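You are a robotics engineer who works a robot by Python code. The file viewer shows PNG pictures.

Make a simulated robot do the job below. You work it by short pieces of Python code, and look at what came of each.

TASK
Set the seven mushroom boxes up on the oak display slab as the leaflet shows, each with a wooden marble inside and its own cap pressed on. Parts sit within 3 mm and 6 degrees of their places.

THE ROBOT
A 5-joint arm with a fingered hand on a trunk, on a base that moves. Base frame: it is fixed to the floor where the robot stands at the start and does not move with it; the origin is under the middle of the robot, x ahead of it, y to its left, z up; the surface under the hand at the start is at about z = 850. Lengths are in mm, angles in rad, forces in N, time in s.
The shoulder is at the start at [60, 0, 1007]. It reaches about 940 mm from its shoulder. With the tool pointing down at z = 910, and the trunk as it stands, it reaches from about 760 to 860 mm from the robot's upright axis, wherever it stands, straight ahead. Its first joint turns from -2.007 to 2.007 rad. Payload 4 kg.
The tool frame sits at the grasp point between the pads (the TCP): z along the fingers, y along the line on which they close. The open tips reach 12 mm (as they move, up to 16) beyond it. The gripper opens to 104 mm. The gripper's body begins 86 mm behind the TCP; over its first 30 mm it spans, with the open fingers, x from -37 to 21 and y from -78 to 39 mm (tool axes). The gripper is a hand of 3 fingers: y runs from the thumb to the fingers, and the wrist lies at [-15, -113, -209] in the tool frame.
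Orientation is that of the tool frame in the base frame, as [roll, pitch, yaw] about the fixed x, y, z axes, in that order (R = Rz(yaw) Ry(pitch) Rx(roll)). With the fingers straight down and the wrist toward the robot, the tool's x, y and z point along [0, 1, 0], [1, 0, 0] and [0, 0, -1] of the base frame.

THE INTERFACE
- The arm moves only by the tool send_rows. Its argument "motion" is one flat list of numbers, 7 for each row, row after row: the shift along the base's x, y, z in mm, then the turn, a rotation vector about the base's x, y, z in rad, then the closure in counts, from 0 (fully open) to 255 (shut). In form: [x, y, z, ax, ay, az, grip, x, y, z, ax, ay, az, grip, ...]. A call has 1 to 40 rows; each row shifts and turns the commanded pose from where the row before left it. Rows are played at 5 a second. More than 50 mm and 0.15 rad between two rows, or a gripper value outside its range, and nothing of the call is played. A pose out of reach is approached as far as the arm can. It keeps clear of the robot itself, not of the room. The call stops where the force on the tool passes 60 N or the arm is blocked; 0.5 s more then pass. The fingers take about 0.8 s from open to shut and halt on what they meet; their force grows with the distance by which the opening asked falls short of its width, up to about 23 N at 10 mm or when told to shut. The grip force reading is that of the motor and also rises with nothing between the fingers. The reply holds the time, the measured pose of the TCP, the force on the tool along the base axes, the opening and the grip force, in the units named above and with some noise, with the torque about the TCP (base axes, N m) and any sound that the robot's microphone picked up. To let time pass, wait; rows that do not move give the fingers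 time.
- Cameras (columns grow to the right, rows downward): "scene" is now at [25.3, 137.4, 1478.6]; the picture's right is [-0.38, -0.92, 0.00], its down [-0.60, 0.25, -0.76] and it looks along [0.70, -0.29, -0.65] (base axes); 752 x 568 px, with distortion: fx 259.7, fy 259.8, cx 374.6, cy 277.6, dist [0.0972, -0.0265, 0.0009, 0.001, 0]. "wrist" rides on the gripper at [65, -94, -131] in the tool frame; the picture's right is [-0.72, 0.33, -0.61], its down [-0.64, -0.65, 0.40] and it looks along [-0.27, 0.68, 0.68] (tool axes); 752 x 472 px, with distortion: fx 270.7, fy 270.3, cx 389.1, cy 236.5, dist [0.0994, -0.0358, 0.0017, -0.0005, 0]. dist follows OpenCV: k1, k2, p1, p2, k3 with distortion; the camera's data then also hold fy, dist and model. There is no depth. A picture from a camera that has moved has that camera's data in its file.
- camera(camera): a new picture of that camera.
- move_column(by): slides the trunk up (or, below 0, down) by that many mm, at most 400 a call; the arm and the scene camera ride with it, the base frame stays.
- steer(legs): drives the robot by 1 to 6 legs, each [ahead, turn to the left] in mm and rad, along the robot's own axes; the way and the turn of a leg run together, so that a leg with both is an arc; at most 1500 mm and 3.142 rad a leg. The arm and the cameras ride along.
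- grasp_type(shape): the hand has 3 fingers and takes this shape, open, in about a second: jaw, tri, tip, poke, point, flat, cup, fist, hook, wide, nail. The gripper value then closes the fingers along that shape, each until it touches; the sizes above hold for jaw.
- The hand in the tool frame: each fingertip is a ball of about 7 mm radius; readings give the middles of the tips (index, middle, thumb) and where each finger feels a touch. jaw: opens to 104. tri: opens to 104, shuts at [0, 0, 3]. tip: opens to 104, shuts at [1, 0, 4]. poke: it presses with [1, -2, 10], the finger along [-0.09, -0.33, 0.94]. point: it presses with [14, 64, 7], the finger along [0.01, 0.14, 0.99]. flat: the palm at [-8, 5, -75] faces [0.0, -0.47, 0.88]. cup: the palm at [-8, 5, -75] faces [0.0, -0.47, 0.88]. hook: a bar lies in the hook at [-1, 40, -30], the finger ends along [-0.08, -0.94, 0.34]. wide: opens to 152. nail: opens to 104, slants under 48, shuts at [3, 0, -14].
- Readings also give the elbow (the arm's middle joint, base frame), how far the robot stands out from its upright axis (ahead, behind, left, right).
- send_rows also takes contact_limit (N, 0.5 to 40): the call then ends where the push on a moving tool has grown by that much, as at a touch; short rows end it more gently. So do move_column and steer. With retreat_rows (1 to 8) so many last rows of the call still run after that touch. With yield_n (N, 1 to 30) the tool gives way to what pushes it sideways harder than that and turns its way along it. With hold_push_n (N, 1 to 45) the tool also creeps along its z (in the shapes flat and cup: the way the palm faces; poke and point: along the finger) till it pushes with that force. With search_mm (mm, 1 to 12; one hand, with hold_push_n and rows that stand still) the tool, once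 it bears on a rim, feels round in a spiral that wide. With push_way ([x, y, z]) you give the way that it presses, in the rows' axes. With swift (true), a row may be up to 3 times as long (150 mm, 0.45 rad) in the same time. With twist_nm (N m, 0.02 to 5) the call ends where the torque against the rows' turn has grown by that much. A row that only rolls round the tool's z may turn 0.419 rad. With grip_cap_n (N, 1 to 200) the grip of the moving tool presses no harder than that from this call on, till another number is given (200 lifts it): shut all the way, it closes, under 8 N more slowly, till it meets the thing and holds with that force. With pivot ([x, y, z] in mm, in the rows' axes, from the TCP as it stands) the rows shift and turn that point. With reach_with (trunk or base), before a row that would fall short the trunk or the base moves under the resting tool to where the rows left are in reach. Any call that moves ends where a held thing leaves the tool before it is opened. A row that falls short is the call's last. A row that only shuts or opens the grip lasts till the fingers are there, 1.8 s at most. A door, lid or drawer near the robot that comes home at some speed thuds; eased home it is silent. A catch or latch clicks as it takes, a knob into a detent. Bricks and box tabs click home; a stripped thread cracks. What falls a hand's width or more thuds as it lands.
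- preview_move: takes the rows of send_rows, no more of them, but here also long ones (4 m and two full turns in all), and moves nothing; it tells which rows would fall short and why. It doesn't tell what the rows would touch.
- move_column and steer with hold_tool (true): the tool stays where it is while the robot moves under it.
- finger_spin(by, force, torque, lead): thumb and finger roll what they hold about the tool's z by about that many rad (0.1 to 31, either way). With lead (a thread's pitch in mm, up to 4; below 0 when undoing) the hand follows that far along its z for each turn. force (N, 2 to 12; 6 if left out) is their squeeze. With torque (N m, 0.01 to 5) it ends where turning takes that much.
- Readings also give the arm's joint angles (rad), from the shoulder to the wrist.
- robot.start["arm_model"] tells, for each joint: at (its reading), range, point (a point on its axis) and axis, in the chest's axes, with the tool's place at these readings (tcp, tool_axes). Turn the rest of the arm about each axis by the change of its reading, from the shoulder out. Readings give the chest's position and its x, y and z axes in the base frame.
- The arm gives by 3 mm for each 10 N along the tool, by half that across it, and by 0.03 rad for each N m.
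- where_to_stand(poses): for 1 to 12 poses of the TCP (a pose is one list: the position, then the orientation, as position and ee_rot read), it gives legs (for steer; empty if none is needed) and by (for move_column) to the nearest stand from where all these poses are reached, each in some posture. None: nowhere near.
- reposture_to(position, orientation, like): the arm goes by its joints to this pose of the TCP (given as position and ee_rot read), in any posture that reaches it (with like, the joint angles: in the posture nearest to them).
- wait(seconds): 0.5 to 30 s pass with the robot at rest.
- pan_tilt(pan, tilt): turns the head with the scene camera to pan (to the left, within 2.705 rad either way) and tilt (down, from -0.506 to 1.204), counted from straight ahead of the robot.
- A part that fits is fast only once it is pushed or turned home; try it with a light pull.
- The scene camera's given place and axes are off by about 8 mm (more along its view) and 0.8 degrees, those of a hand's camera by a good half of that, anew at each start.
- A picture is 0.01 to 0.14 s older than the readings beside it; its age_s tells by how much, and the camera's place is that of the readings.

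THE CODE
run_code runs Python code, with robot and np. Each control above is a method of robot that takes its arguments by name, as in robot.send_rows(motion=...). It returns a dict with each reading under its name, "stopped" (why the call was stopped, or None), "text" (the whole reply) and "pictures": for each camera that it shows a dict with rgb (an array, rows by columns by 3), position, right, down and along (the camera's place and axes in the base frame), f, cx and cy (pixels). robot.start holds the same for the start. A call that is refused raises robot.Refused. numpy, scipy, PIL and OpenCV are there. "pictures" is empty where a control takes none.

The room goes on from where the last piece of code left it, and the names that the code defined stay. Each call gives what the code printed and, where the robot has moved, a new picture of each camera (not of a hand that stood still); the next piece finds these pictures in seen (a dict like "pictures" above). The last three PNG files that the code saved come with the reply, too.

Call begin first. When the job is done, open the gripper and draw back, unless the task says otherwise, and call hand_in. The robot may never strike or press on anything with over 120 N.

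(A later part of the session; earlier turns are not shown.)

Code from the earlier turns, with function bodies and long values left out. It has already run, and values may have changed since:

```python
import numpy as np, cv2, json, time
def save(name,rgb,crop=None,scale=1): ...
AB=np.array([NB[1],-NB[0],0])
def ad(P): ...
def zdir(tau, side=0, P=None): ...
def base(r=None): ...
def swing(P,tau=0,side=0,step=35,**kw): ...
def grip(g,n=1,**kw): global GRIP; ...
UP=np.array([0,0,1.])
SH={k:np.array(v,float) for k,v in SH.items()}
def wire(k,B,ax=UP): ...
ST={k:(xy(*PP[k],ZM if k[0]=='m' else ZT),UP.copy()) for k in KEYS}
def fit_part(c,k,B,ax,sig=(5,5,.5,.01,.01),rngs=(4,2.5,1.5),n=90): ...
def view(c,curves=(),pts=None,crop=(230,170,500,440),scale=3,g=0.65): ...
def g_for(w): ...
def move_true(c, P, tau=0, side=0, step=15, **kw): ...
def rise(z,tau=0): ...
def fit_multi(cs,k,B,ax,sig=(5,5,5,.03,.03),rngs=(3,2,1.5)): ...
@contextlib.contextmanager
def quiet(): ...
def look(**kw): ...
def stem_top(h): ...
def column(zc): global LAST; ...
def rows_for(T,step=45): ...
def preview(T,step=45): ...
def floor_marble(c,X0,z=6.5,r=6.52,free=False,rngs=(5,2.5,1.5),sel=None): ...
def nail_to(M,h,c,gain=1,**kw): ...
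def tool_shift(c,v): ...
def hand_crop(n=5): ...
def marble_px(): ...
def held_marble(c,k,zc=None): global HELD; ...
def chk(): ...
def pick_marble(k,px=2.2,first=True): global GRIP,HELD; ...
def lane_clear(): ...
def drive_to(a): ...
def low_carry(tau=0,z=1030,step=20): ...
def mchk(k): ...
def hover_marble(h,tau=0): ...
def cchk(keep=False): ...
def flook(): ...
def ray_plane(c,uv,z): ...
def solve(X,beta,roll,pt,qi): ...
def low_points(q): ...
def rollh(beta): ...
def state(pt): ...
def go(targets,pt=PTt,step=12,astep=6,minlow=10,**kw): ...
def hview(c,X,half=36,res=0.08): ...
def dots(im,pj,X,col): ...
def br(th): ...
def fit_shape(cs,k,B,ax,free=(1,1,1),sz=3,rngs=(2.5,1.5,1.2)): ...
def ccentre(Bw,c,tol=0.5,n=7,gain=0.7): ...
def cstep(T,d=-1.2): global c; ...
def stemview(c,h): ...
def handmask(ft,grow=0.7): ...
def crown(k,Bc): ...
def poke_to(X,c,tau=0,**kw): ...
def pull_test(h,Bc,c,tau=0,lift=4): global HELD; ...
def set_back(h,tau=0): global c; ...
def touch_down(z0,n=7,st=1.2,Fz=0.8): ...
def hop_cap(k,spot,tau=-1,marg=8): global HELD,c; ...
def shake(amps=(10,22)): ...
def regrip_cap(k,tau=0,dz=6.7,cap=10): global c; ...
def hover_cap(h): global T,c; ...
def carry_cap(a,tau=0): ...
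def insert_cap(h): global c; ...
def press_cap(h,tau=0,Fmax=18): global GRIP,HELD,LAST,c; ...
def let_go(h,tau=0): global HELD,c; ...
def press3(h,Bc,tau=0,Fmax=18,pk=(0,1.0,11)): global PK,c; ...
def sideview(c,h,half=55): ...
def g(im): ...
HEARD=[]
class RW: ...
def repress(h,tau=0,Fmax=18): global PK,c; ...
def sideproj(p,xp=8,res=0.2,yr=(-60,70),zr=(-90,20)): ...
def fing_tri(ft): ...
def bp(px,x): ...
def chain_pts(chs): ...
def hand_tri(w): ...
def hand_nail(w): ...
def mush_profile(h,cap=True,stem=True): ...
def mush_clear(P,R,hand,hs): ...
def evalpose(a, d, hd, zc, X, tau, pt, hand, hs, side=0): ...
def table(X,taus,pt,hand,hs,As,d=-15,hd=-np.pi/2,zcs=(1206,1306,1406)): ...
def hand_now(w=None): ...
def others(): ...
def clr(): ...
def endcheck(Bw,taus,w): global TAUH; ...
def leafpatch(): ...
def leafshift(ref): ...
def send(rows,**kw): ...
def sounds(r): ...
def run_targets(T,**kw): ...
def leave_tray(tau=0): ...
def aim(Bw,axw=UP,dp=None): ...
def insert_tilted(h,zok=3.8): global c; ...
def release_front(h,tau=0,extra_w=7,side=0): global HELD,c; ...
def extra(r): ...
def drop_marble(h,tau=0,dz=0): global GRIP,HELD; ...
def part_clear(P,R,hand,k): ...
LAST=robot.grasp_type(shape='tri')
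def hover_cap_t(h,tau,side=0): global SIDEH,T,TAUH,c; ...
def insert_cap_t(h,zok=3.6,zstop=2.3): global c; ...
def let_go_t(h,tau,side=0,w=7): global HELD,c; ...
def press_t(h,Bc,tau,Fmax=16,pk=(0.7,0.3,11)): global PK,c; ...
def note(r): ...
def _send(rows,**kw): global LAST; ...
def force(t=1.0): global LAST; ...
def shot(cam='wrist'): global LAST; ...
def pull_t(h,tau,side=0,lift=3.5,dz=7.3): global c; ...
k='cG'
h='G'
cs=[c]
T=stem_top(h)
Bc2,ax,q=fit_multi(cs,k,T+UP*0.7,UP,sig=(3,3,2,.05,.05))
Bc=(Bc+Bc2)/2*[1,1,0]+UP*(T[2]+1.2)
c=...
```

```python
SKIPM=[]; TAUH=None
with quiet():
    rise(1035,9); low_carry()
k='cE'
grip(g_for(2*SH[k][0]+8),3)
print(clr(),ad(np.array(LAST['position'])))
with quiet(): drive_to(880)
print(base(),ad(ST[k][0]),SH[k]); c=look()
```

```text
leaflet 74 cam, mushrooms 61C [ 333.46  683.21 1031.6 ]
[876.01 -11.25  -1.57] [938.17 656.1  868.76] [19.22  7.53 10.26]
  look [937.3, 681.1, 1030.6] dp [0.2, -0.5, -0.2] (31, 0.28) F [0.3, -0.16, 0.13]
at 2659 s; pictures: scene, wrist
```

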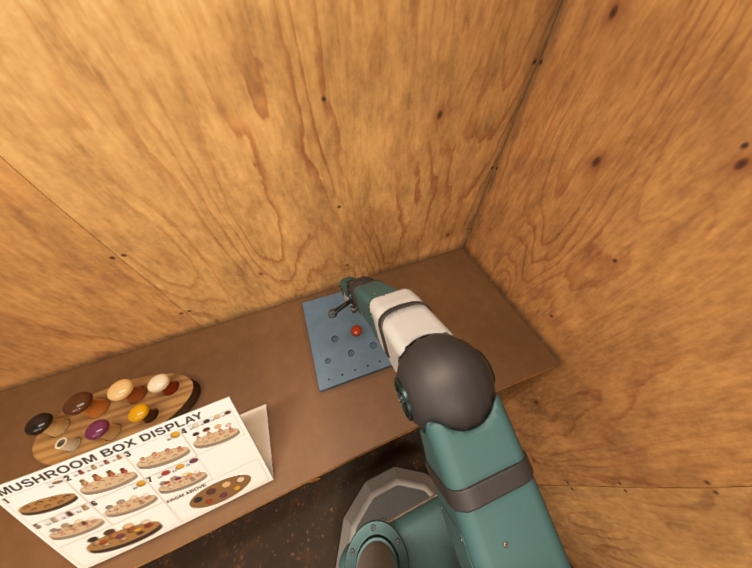

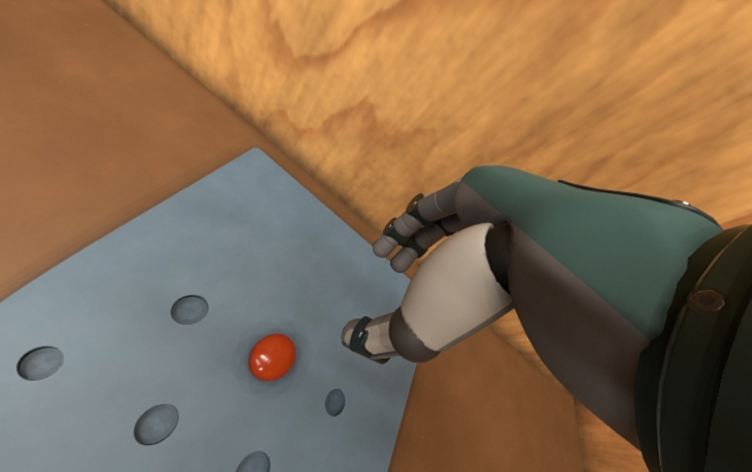

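```python
hop_cap('cE',(936,620)); print(HEARD)
```

```text
touched 4 [-0.65 -0.48  3.95] ['touch: [-, -, [4.0, -35.4, 11.4]]']
  look [938.7, 656.2, 879.6] dp [-0.2, 0.8, -0.8] (22, 0.47) F [-0.13, -0.54, 2.78]
   tcp over tray 10.8
['fingertips: [[9.2, 21.1, 4.1], [-8.7, 20.9, 3.9], [-0.1, -27.4, 3.3]]', 'touch: [[7.9, 16.3, 4.3], [-6.9, 16.1, 4.8], [-0.2, -23.5, 4.7]]'] 32.3
  held cE [-0.3 -1.6 11.6] [ 0.01  0.01 -1.  ]
  look [939.3, 658.0, 890.9] dp [0.0, 0.0, 0.0] (0, 0.0) F [0.29, -0.04, -0.06]
  fit (44, 0.5) base [938.8 656.3 878.7] axis [0.   0.02 1.  ]
[cl 250 m 999] ad[934.9, 620.2, 891.0] t 2675.8 z 891.0 F [0.1, -0.3, 0.4] open 30.3 gf 7.2  
   touched 1 [0.42 0.22 0.99] ['touch: [[7.9, 16.4, 6.7], [-6.0, 16.3, 5.3], [-1.2, -21.2, 3.6]]']
  look [937.2, 620.3, 889.3] dp [0.0, 0.0, 0.0] (0, 0.0) F [-0.27, -0.16, 0.28]
   cap base over tray 8.9
  look [937.2, 620.4, 889.1] dp [0.0, 0.0, 0.0] (0, 0.0) F [-0.08, -0.05, 0.25]
   stands [937.1 620.2 875.1] (68, 0.6)
[(2619.7, 'heard: snap')]
at 2681 s; pictures: scene, wrist, a.png
```

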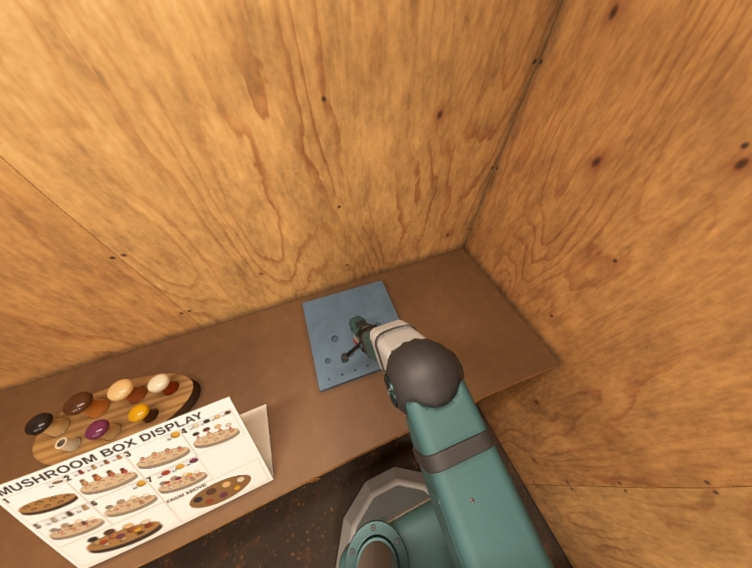

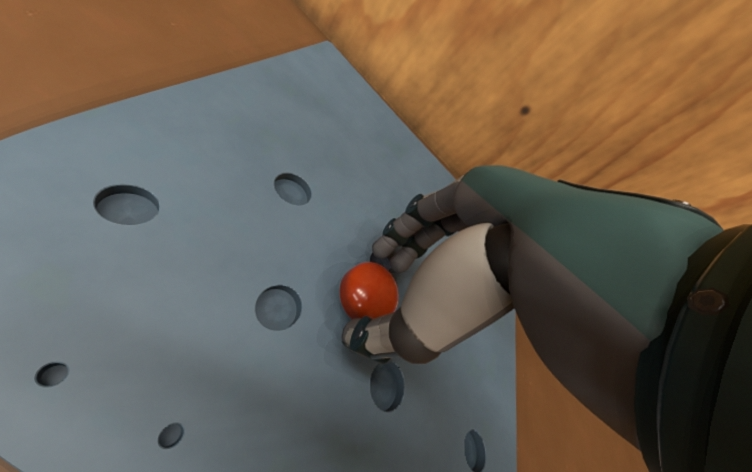

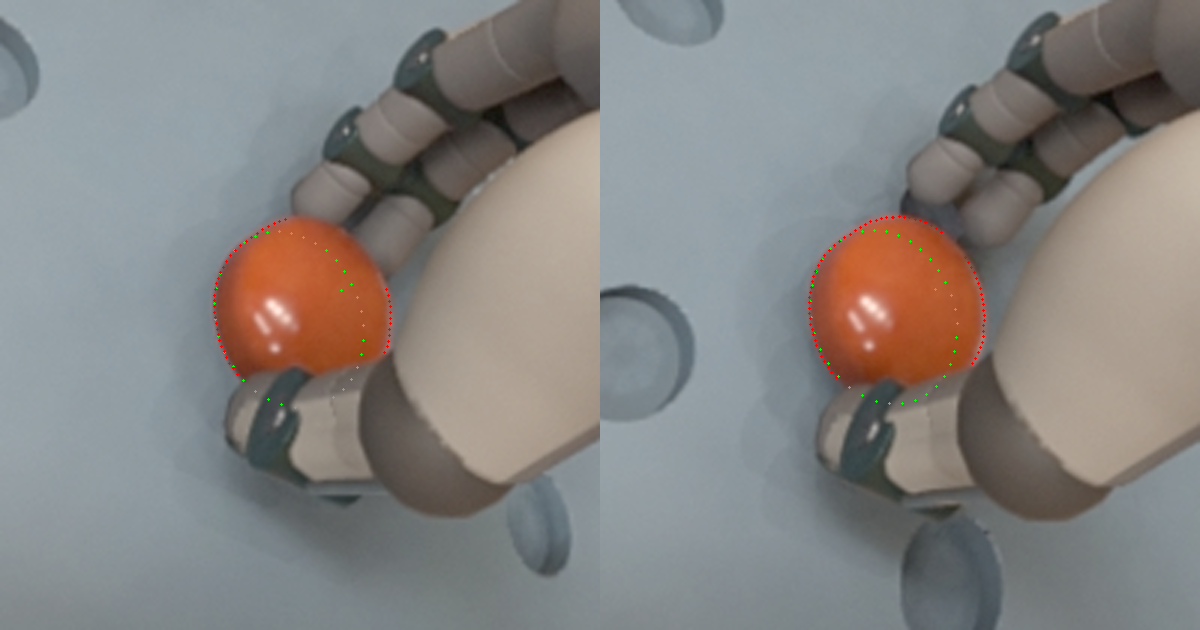

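```python
ST[k]=(ST[k][0]*[1,1,0]+UP*874.8,UP.copy()); c=look()
regrip_cap(k,0,dz=6.9)
shake((18,)); force(4); v=cchk(); force(4); v=cchk(); print(extra(LAST)[:2]); save('a.png',v)
```

```text
look [937.3, 620.8, 888.3] dp [0.4, -0.0, -0.8] (22, 0.51) F [0.11, 0.4, -0.38]
    [0.1 0.7 7.2] [-0.04, 0.0, 0.13]
['fingertips: [[9.2, 22.5, 4.3], [-9.5, 24.2, 3.3], [0.0, -23.1, 2.7]]', 'touch: [[7.8, 19.5, 2.9], [-5.3, 20.1, 3.3], [-1.5, -18.5, 2.1]]'] 33.2
  held cE [-0.5  2.3  7.1] [ 0.    0.01 -1.  ]
   cap in tool [-0.5  2.2  7.1] [ 0.01  0.01 -1.  ] model [-0.5  2.3  7.1] [ 0.    0.01 -1.  ] open 33.3 10.7
   cap in tool [-0.5  2.3  7.1] [ 0.01  0.01 -1.  ] model [-0.5  2.3  7.1] [ 0.    0.01 -1.  ] open 33.3 10.1
   cap in tool [-0.6  2.1  7.1] [ 0.01  0.01 -1.  ] model [-0.5  2.3  7.1] [ 0.    0.01 -1.  ] open 30.4 9.9
   cap in tool [-0.5  2.1  7.1] [ 0.01  0.01 -1.  ] model [-0.5  2.3  7.1] [ 0.    0.01 -1.  ] open 30.8 9.6
['fingertips: [[9.2, 22.5, 4.3], [-10.0, 23.4, 4.0], [-0.7, -23.2, 3.4]]', 'touch: [[7.7, 19.0, 4.2], [-7.0, 18.9, 2.3], [-0.5, -18.0, 3.2]]']
at 2699 s; pictures: scene, wrist, b.png, a.png
```

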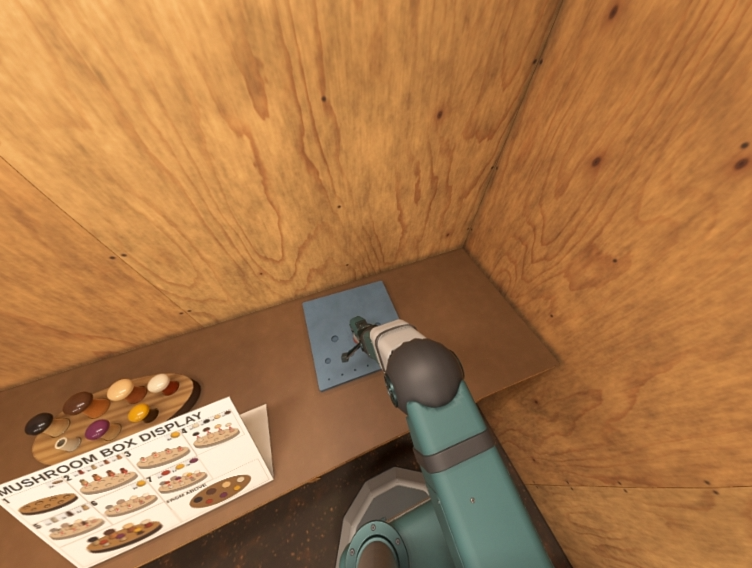

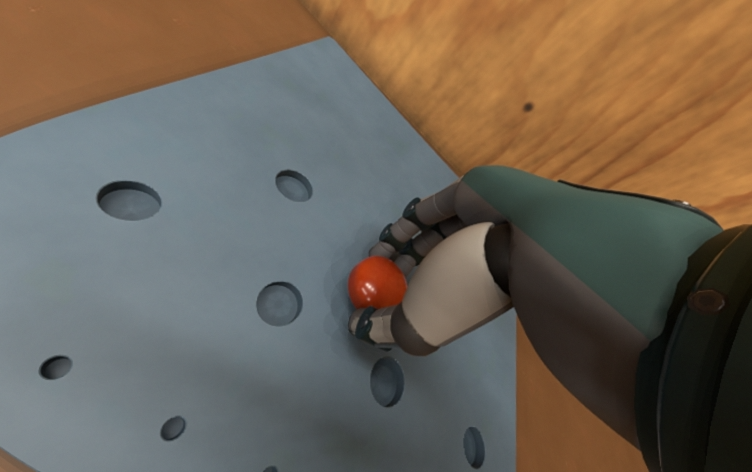

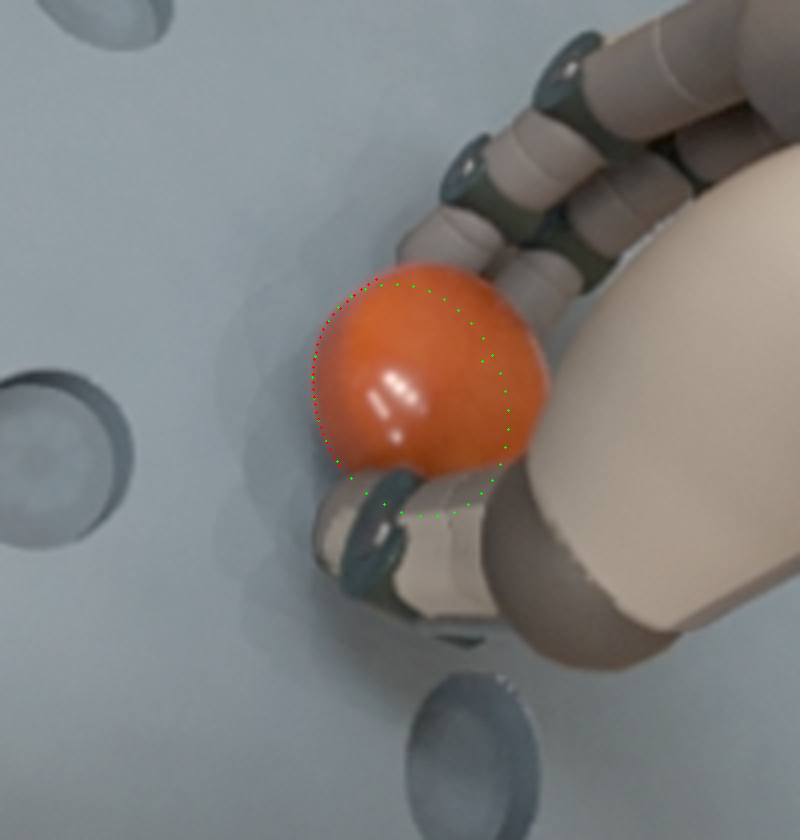

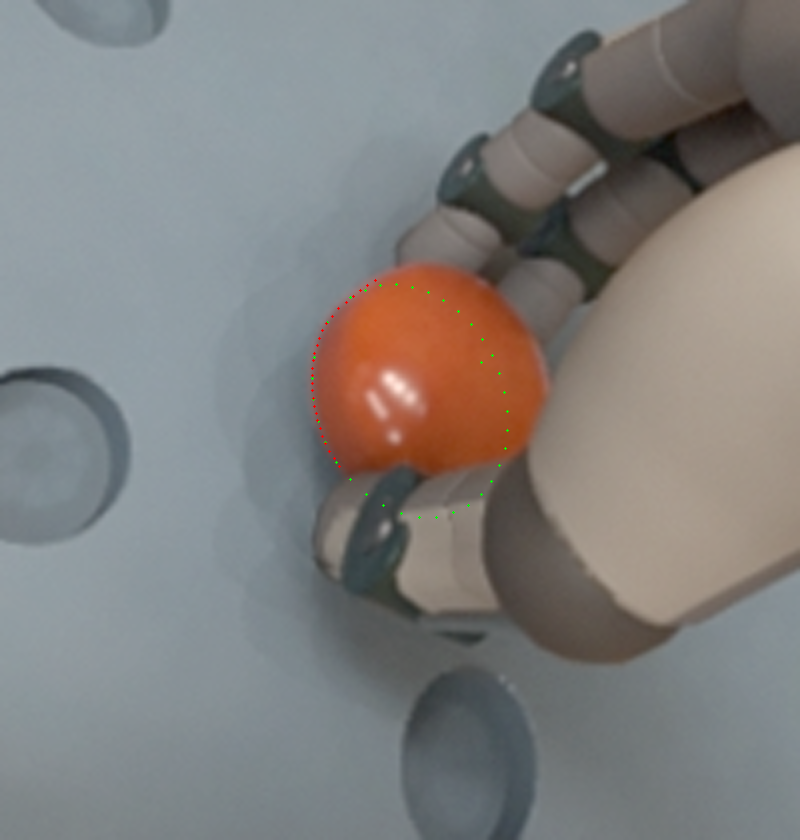

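```python
o0=LAST['opening']
for i in range(2):
    force(4); print(LAST['opening'],extra(LAST)[:1])
assert abs(LAST['opening']-o0)<1.5
with quiet():
    P=np.array(LAST['position']); P[2]=1030; run_targets([(P,zdir(0,0,P))],step=14); low_carry(0,step=14)
v=cchk(); print(clr(), LAST['opening'],extra(LAST)[:1])
```

```text
30.8 ['fingertips: [[9.2, 22.5, 4.3], [-10.0, 23.4, 4.0], [-0.7, -23.2, 3.4]]']
30.9 ['fingertips: [[9.2, 22.5, 4.3], [-8.7, 23.6, 2.9], [0.2, -22.5, 3.5]]']
   cap in tool [-0.5  2.2  7.1] [ 0.01  0.   -1.  ] model [-0.5  2.3  7.1] [ 0.    0.01 -1.  ] open 30.9 9.9
leaflet 265 cam, mushrooms 545D 30.9 ['fingertips: [[9.2, 22.5, 4.3], [-8.7, 23.6, 2.9], [-1.1, -22.3, 2.5]]']
at 2711 s; pictures: scene, wrist
```

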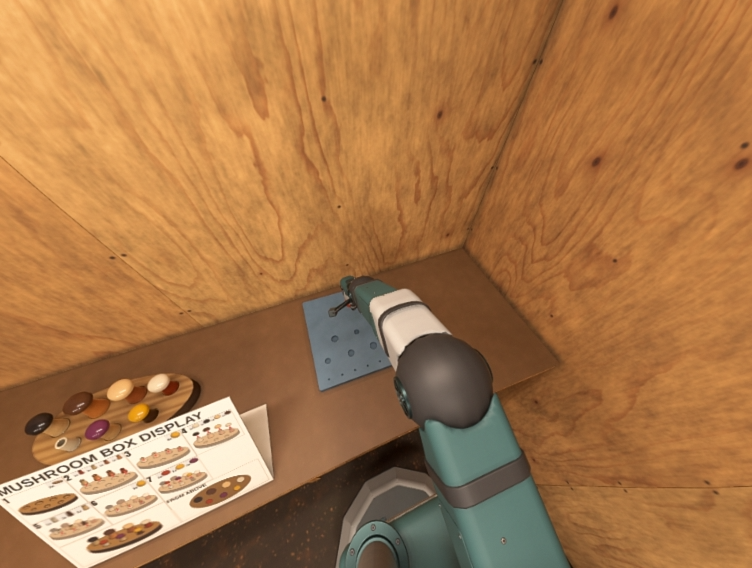

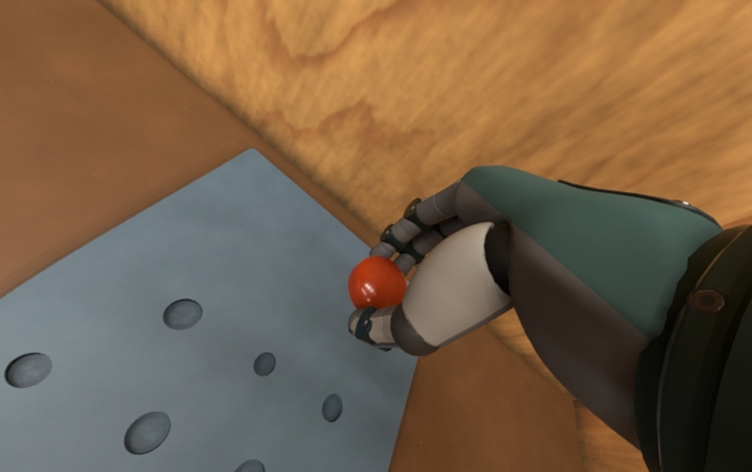

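```python
for hh in 'ABCDFG': print(hh, round(crown('c'+hh,ST['c'+hh][0])[2],1))
P=np.array(LAST['position']); R=flook()['R']
print('TCP',ad(P), 'lane',lane_clear())
print(min(mush_clear(P-AB*d,R,hand_now(38),others()) for d in range(0,1150,10)))
```

```text
A 967.3
B 976.7
C 973.6
D 963.1
F 957.0
G 952.8
TCP [ 938.79  684.97 1029.6 ] lane 63.140688853986234
(np.float64(41.582174150349296), 'B')
at 2712 s; pictures: scene, wrist
```

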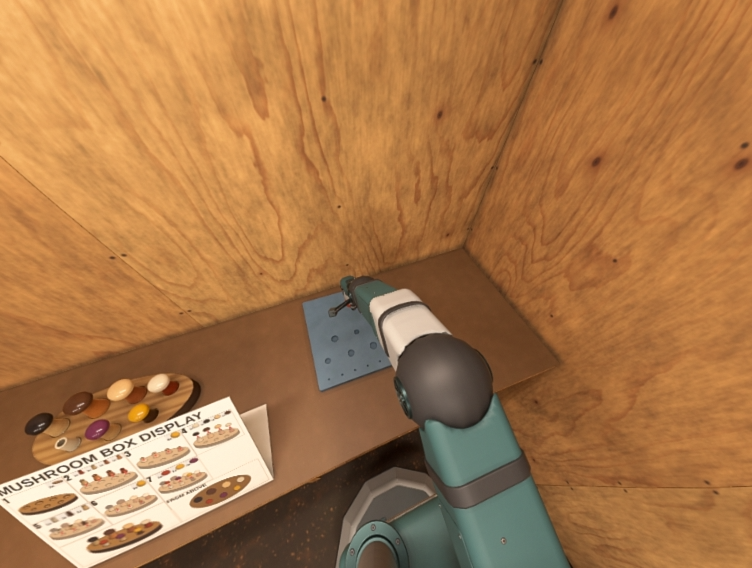

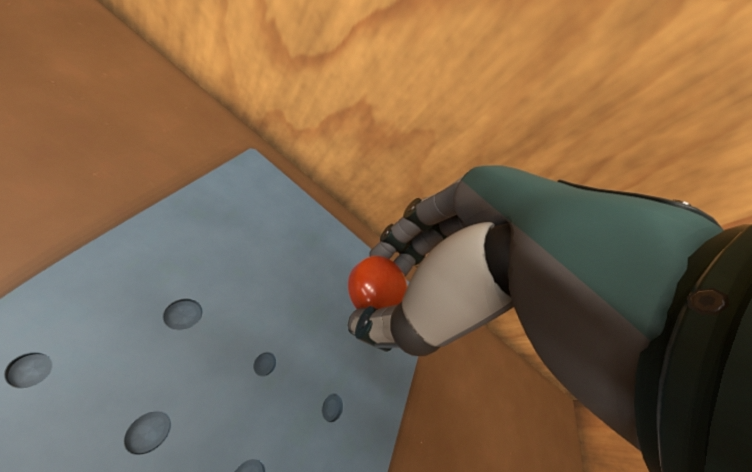

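```python
with quiet(): drive_to(470)
print(base()); v=cchk()
with quiet(): drive_to(80)
print(base()); v=cchk()
print(HEARD)
```

```text
[479.01 -18.3   -1.57]
   cap in tool [-0.1  2.3  7.1] [ 0.01  0.01 -1.  ] model [-0.5  2.3  7.1] [ 0.    0.01 -1.  ] open 30.4 9.5
[ 79.7  -13.87  -1.58]
   cap in tool [-0.3  2.3  7.1] [ 0.  0. -1.] model [-0.5  2.3  7.1] [ 0.    0.01 -1.  ] open 30.9 9.8
[(2619.7, 'heard: snap')]
at 2719 s; pictures: scene, wrist
```

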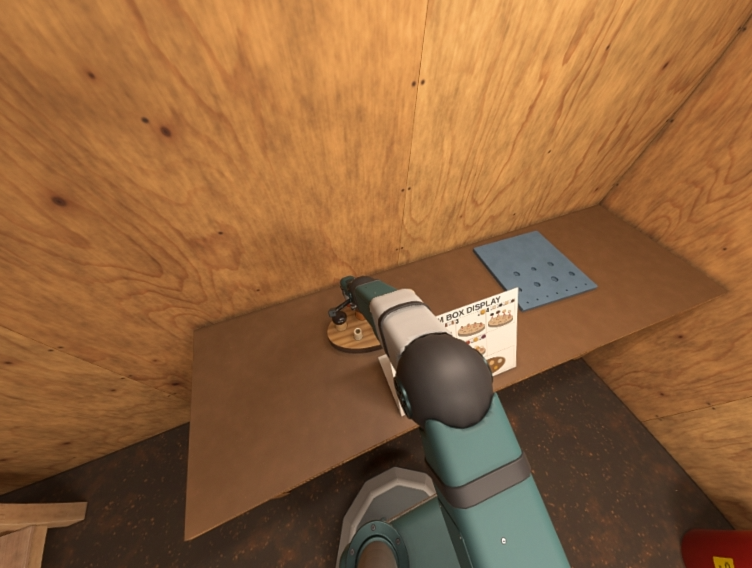

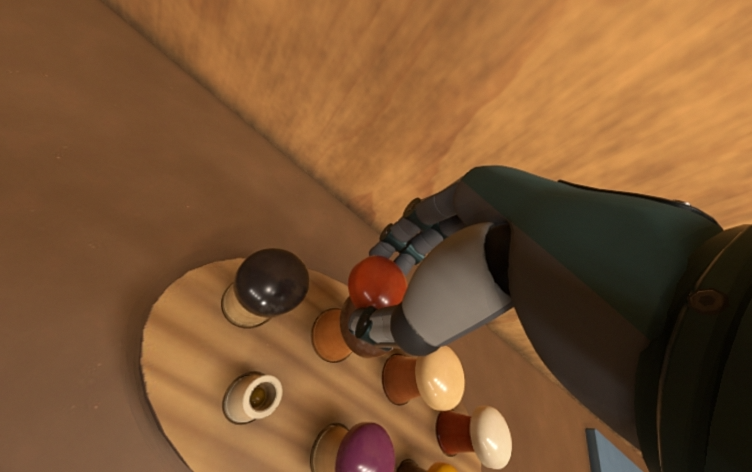

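```python
with quiet(): drive_to(-220)
print(base()); v=cchk()
h='E'; SKIPM=['E']; T=stem_top(h)
endcheck(T+UP*1,(-3,-2,0,2),2*SH[k][0]+7)
```

```text
[-215.97  -20.74   -1.56]
   cap in tool [-0.1  2.5  7.1] [ 0.    0.01 -1.  ] model [-0.5  2.3  7.1] [ 0.    0.01 -1.  ] open 31.1 9.9
-3 leaflet 32 roll mush 11 B part tilt 2.6
-2 leaflet 32 roll mush 10 B part tilt 1.6
0 leaflet 31 roll mush 8 B part tilt 0.5
2 leaflet 31 roll mush 6 B part tilt 2.5
at 2722 s; pictures: scene, wrist
```

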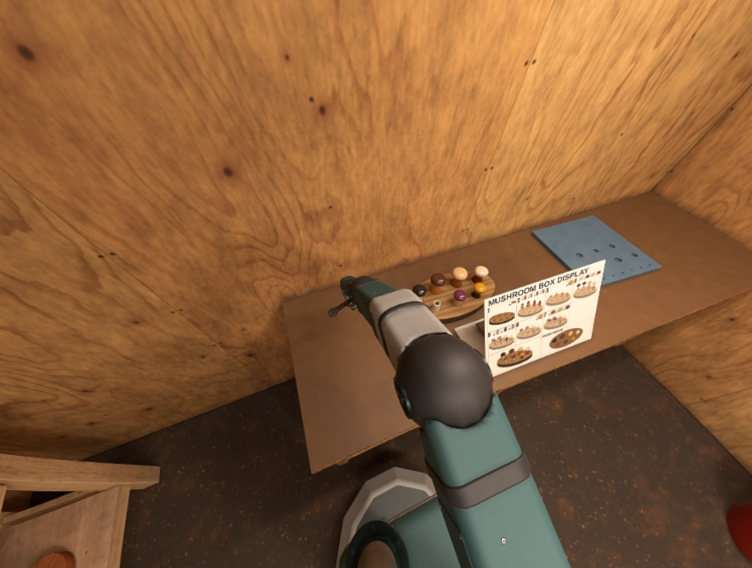

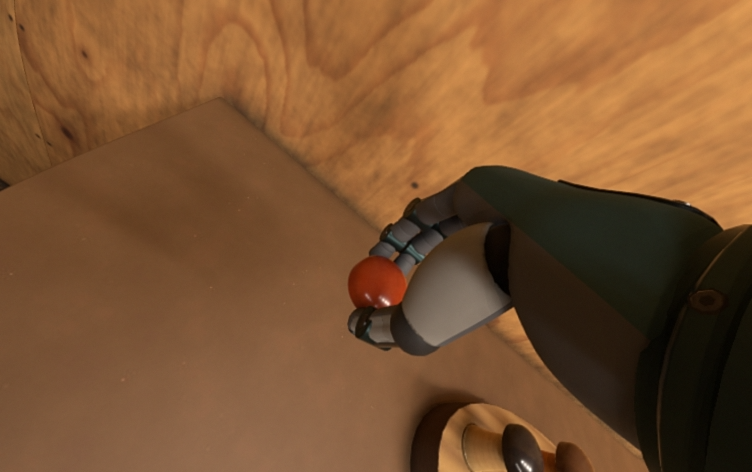

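```python
with quiet():
    TAUH=-1; P=T+UP*(1030-T[2]); swing(P,-1,step=14)
print(clr(),ad(np.array(LAST['position']))); v=cchk()
hover_cap_t(h,-1)
```

```text
leaflet 49 roll, mushrooms 58B [ 138.68  628.05 1028.2 ]
   cap in tool [-0.   2.6  7. ] [ 0.  0. -1.] model [-0.5  2.3  7.1] [ 0.    0.01 -1.  ] open 31.1 9.9
  stem [ 0.4 -0.1  0. ] (76, 0.55) leaflet 33 roll, mushrooms 38B
   err [-0.9  1.   9.9] held [-0.2  2.1  7.1] [ 0.    0.01 -1.  ] axis [-0. -0.  1.] (95, 0.43)
   err [ 0.3  0.3 -0.1] held [-0.2  2.4  7.1] [ 0.    0.01 -1.  ] axis [-0.01 -0.01  1.  ] (95, 0.43)
leaflet 29 roll, mushrooms 17B
at 2733 s; pictures: scene, wrist, a.png
```

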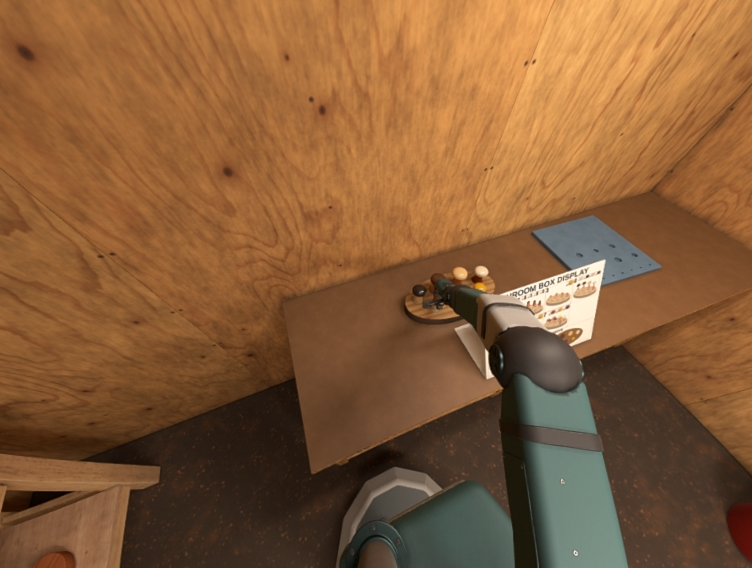

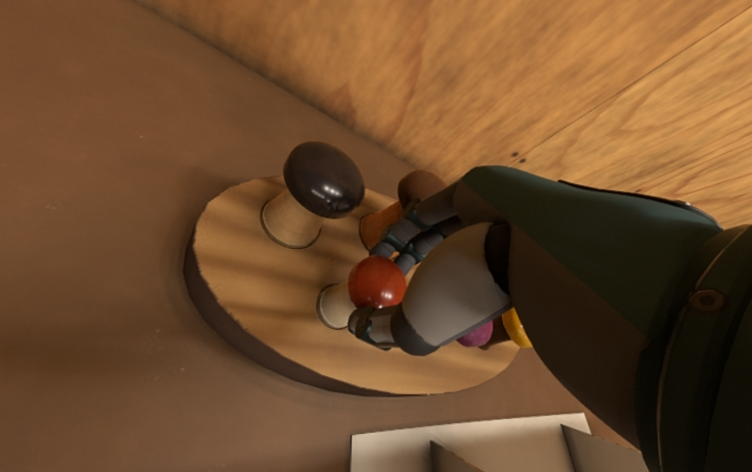

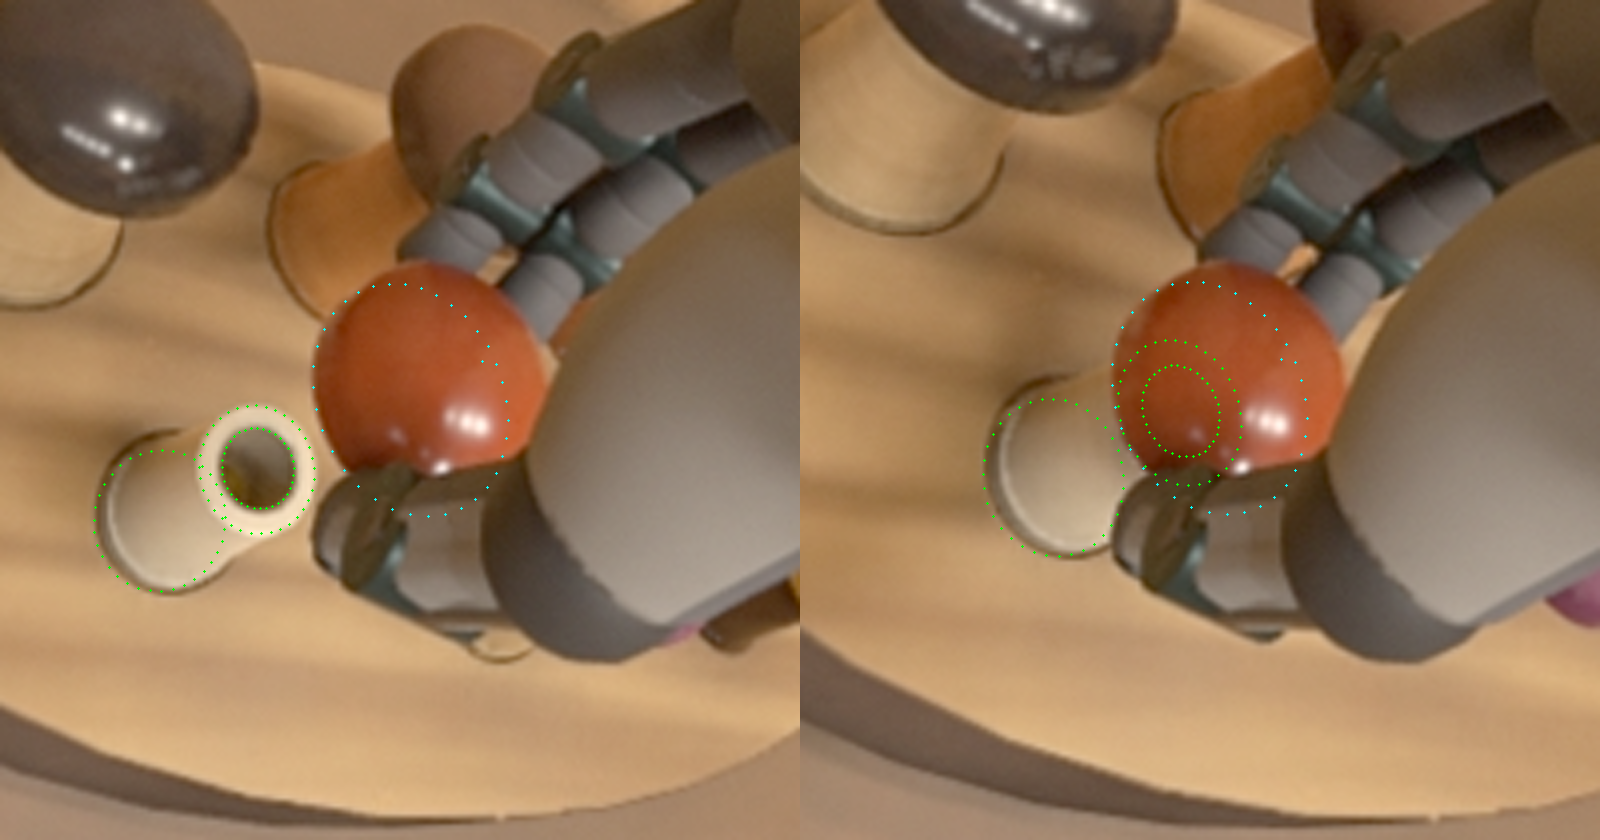

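```python
ok=insert_cap_t(h,zok=2.2,zstop=0.8); print(ok,HEARD)
```

```text
model [ 0.  -0.5  8.6] seen [0.2 0.2 8.7] F [-0.33  0.09 -0.48] [0.01, 0.03, 0.02] 30.0 []
  model [-0.5  0.1  7.2] seen [-0.   0.9  7.2] F [-0.07  0.01 -0.5 ] [-0.04, -0.02, -0.01] 30.3 []
  model [-0.7  0.1  6.7] seen [-0.3  0.8  6.7] F [-0.29  0.05 -0.22] [0.01, 0.01, 0.01] 30.4 []
  model [-1.  -0.3  4.9] seen [-0.6  0.4  4.9] F [-0.47  0.01 -0.47] [0.02, 0.0, 0.03] 30.4 []
  model [-1.  -0.   3.6] seen [-0.6  0.7  3.6] F [-0.01  0.15 -0.56] [0.01, -0.02, -0.04] 30.4 []
  model [-0.4 -0.7  2. ] seen [ 0. -0.  2.] F [ 0.24  0.29 -0.41] [0.02, -0.01, 0.0] 30.4 []
  model [-0.4 -0.8  1.9] seen [ 0. -0.  2.] F [-0.02  0.   -0.32] [0.0, -0.02, 0.01] 30.4 []
  model [-0.9 -0.   0.4] seen [-0.4  0.8  0.4] F [-0.09  0.21  0.22] [0.04, 0.01, 0.0] 30.4 []
leaflet 31 roll, mushrooms 14B
True [(2619.7, 'heard: snap')]
at 2746 s; pictures: scene, wrist
```

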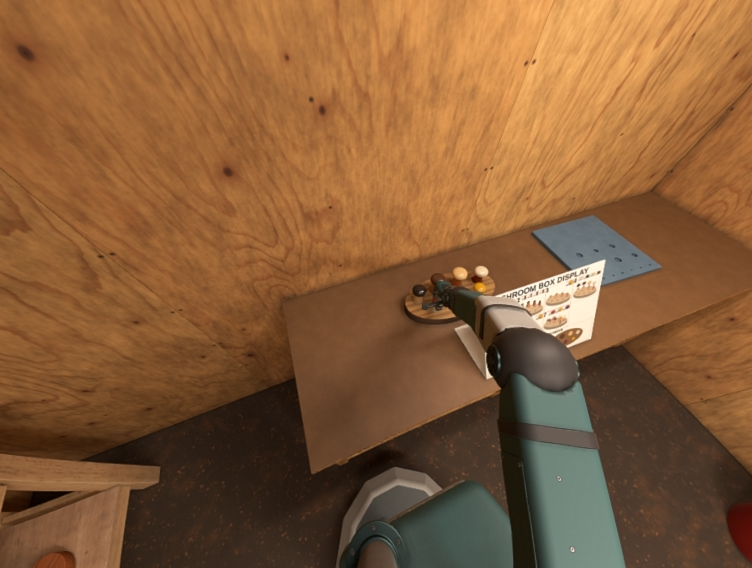

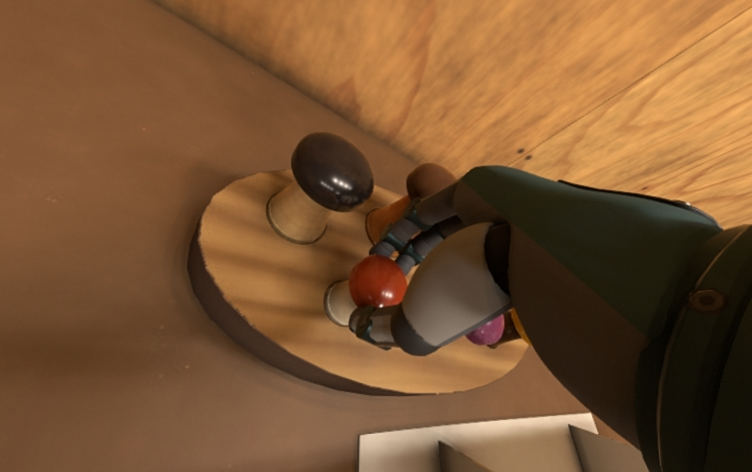

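```python
Bc=let_go_t(h,-1,w=6)
```

```text
leaflet 30 roll, mushrooms 10B 42.9 ['fingertips: [[8.6, 29.0, 4.5], [-9.2, 30.0, 4.2], [-0.1, -30.3, 3.1]]', "joints allow a turn about the tool's z of: [0.0, 0.0]"]
CAP [-1.  -0.2  2.3] [-0.03 -0.02  1.  ] (129, 0.54, [0.45, 0.31, 0.69, 2.61, 2.58])
at 2752 s; pictures: scene, wrist, a.png
```

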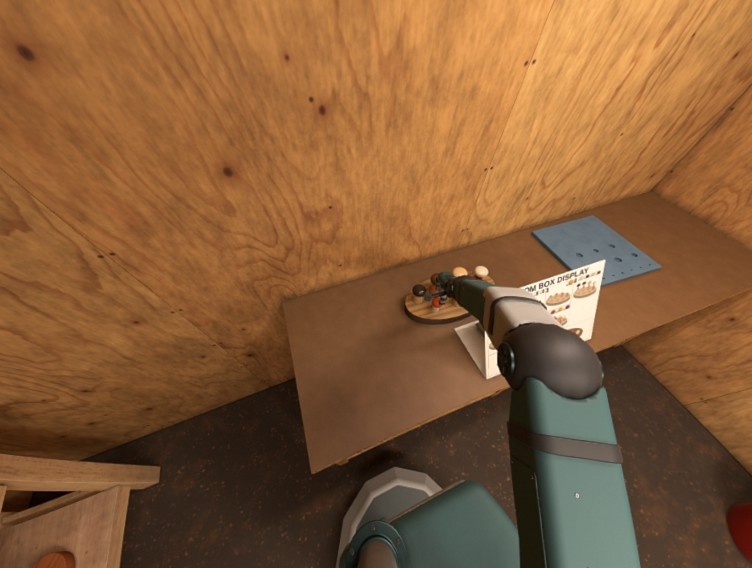

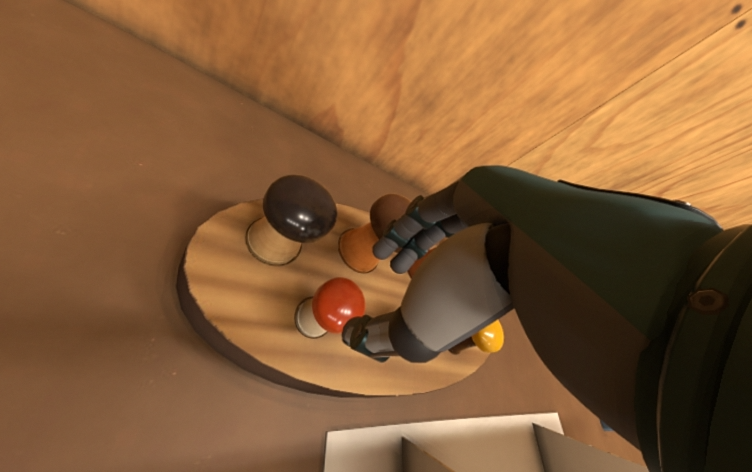

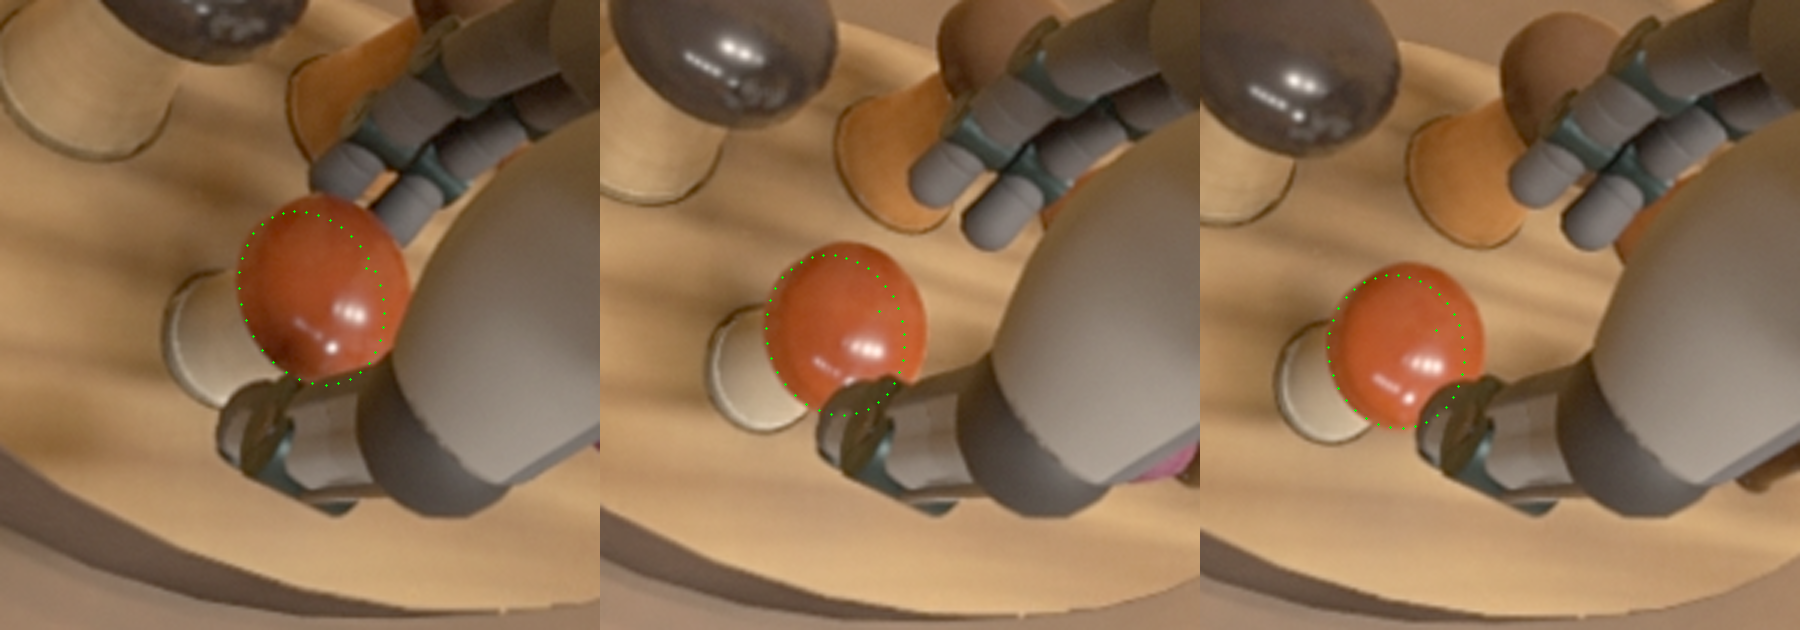

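```python
T=stem_top(h)
with quiet(): Bf,ax,q,pts=fit_part(c,k,T+UP*1.0,UP,sig=(3,3,.2,.005,.005))
print(ad(Bf-T).round(1),q)
Bc=(Bf+Bc)/2*[1,1,0]+UP*(T[2]+1.2)
print(press_t(h,Bc,0))
```

```text
[-0.6  0.3  1.1] (75, 0.75)
leaflet 31 roll, mushrooms 31A
   [-0.2  0.5  1.8] [0.4 0.  1.4] leaflet 31 roll, mushrooms 31A []
   [-0.5  0.9  1.5] [-1.1  0.6  4. ] leaflet 32 roll, mushrooms 31A []
   [-0.9  1.   1.4] [-0.   0.4  5.9] leaflet 32 roll, mushrooms 31A []
   [-0.7  1.1  1.4] [-0.4  0.4  7.5] leaflet 32 roll, mushrooms 31A []
   [-1.   1.2  1.7] [ 0.6 -0.6 10.7] leaflet 32 roll, mushrooms 29A [(2764.7, 'heard: snap')]
[(2764.7, 'heard: snap')]
CAP off seat axis [-0.7 -0.8  4. ] [-0.01 -0.    1.  ] (168, 0.63, [0.23, 0.21, 0.52, 1.78, 1.76])
True
at 2771 s; pictures: scene, wrist, b.png
```

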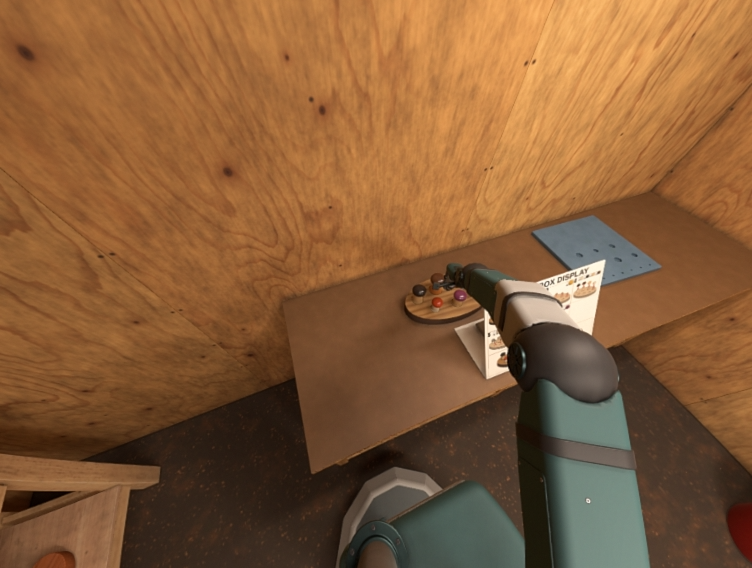

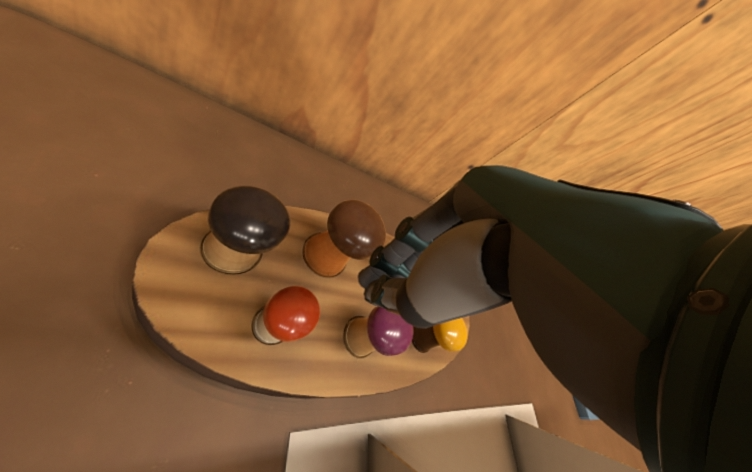

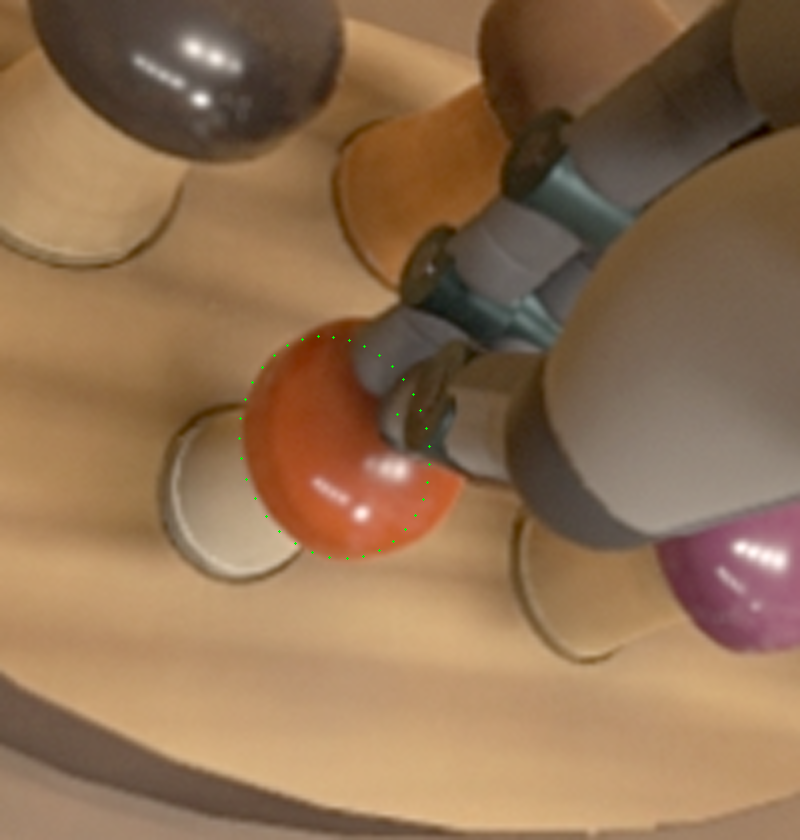

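```python
ST[k]=((ST[k][0]+Bc)/2*[1,1,0]+UP*ST[k][0][2],UP.copy())
ims=pull_t(h,-1,dz=7.4)
```

```text
[-0.6 -0.4  0.6] leaflet 30 roll, mushrooms 8B
['fingertips: [[8.9, 23.1, 4.2], [-8.2, 23.6, 3.8], [0.0, -25.0, 2.8]]', 'touch: [[7.4, 18.5, 3.1], [-6.7, 19.0, 3.3], [0.3, -18.8, 1.7]]']
  look [137.5, 624.9, 939.1] dp [-1.4, 0.2, -1.3] (98, 0.51) F [0.02, 0.01, -0.08]
  look [137.9, 626.2, 941.9] dp [-0.6, 1.6, -0.7] (99, 0.45) F [-0.48, 0.06, -0.65]
lift 2.8 [-0.07 -0.21 -0.45]
    2.8 [-0.47  0.26 -0.29]
    1.2 [-0.19 -0.33 -0.37]
    -0.1 [-0.29  0.01 -0.56]
CAP off seat axis [-0.7 -0.2  3.5] [-0.02 -0.01  1.  ] (144, 0.65, [0.28, 0.21, 0.49, 1.7, 1.68]) [(2619.7, 'heard: snap'), (2764.7, 'heard: snap')]
at 2794 s; pictures: scene, wrist, a.png
```

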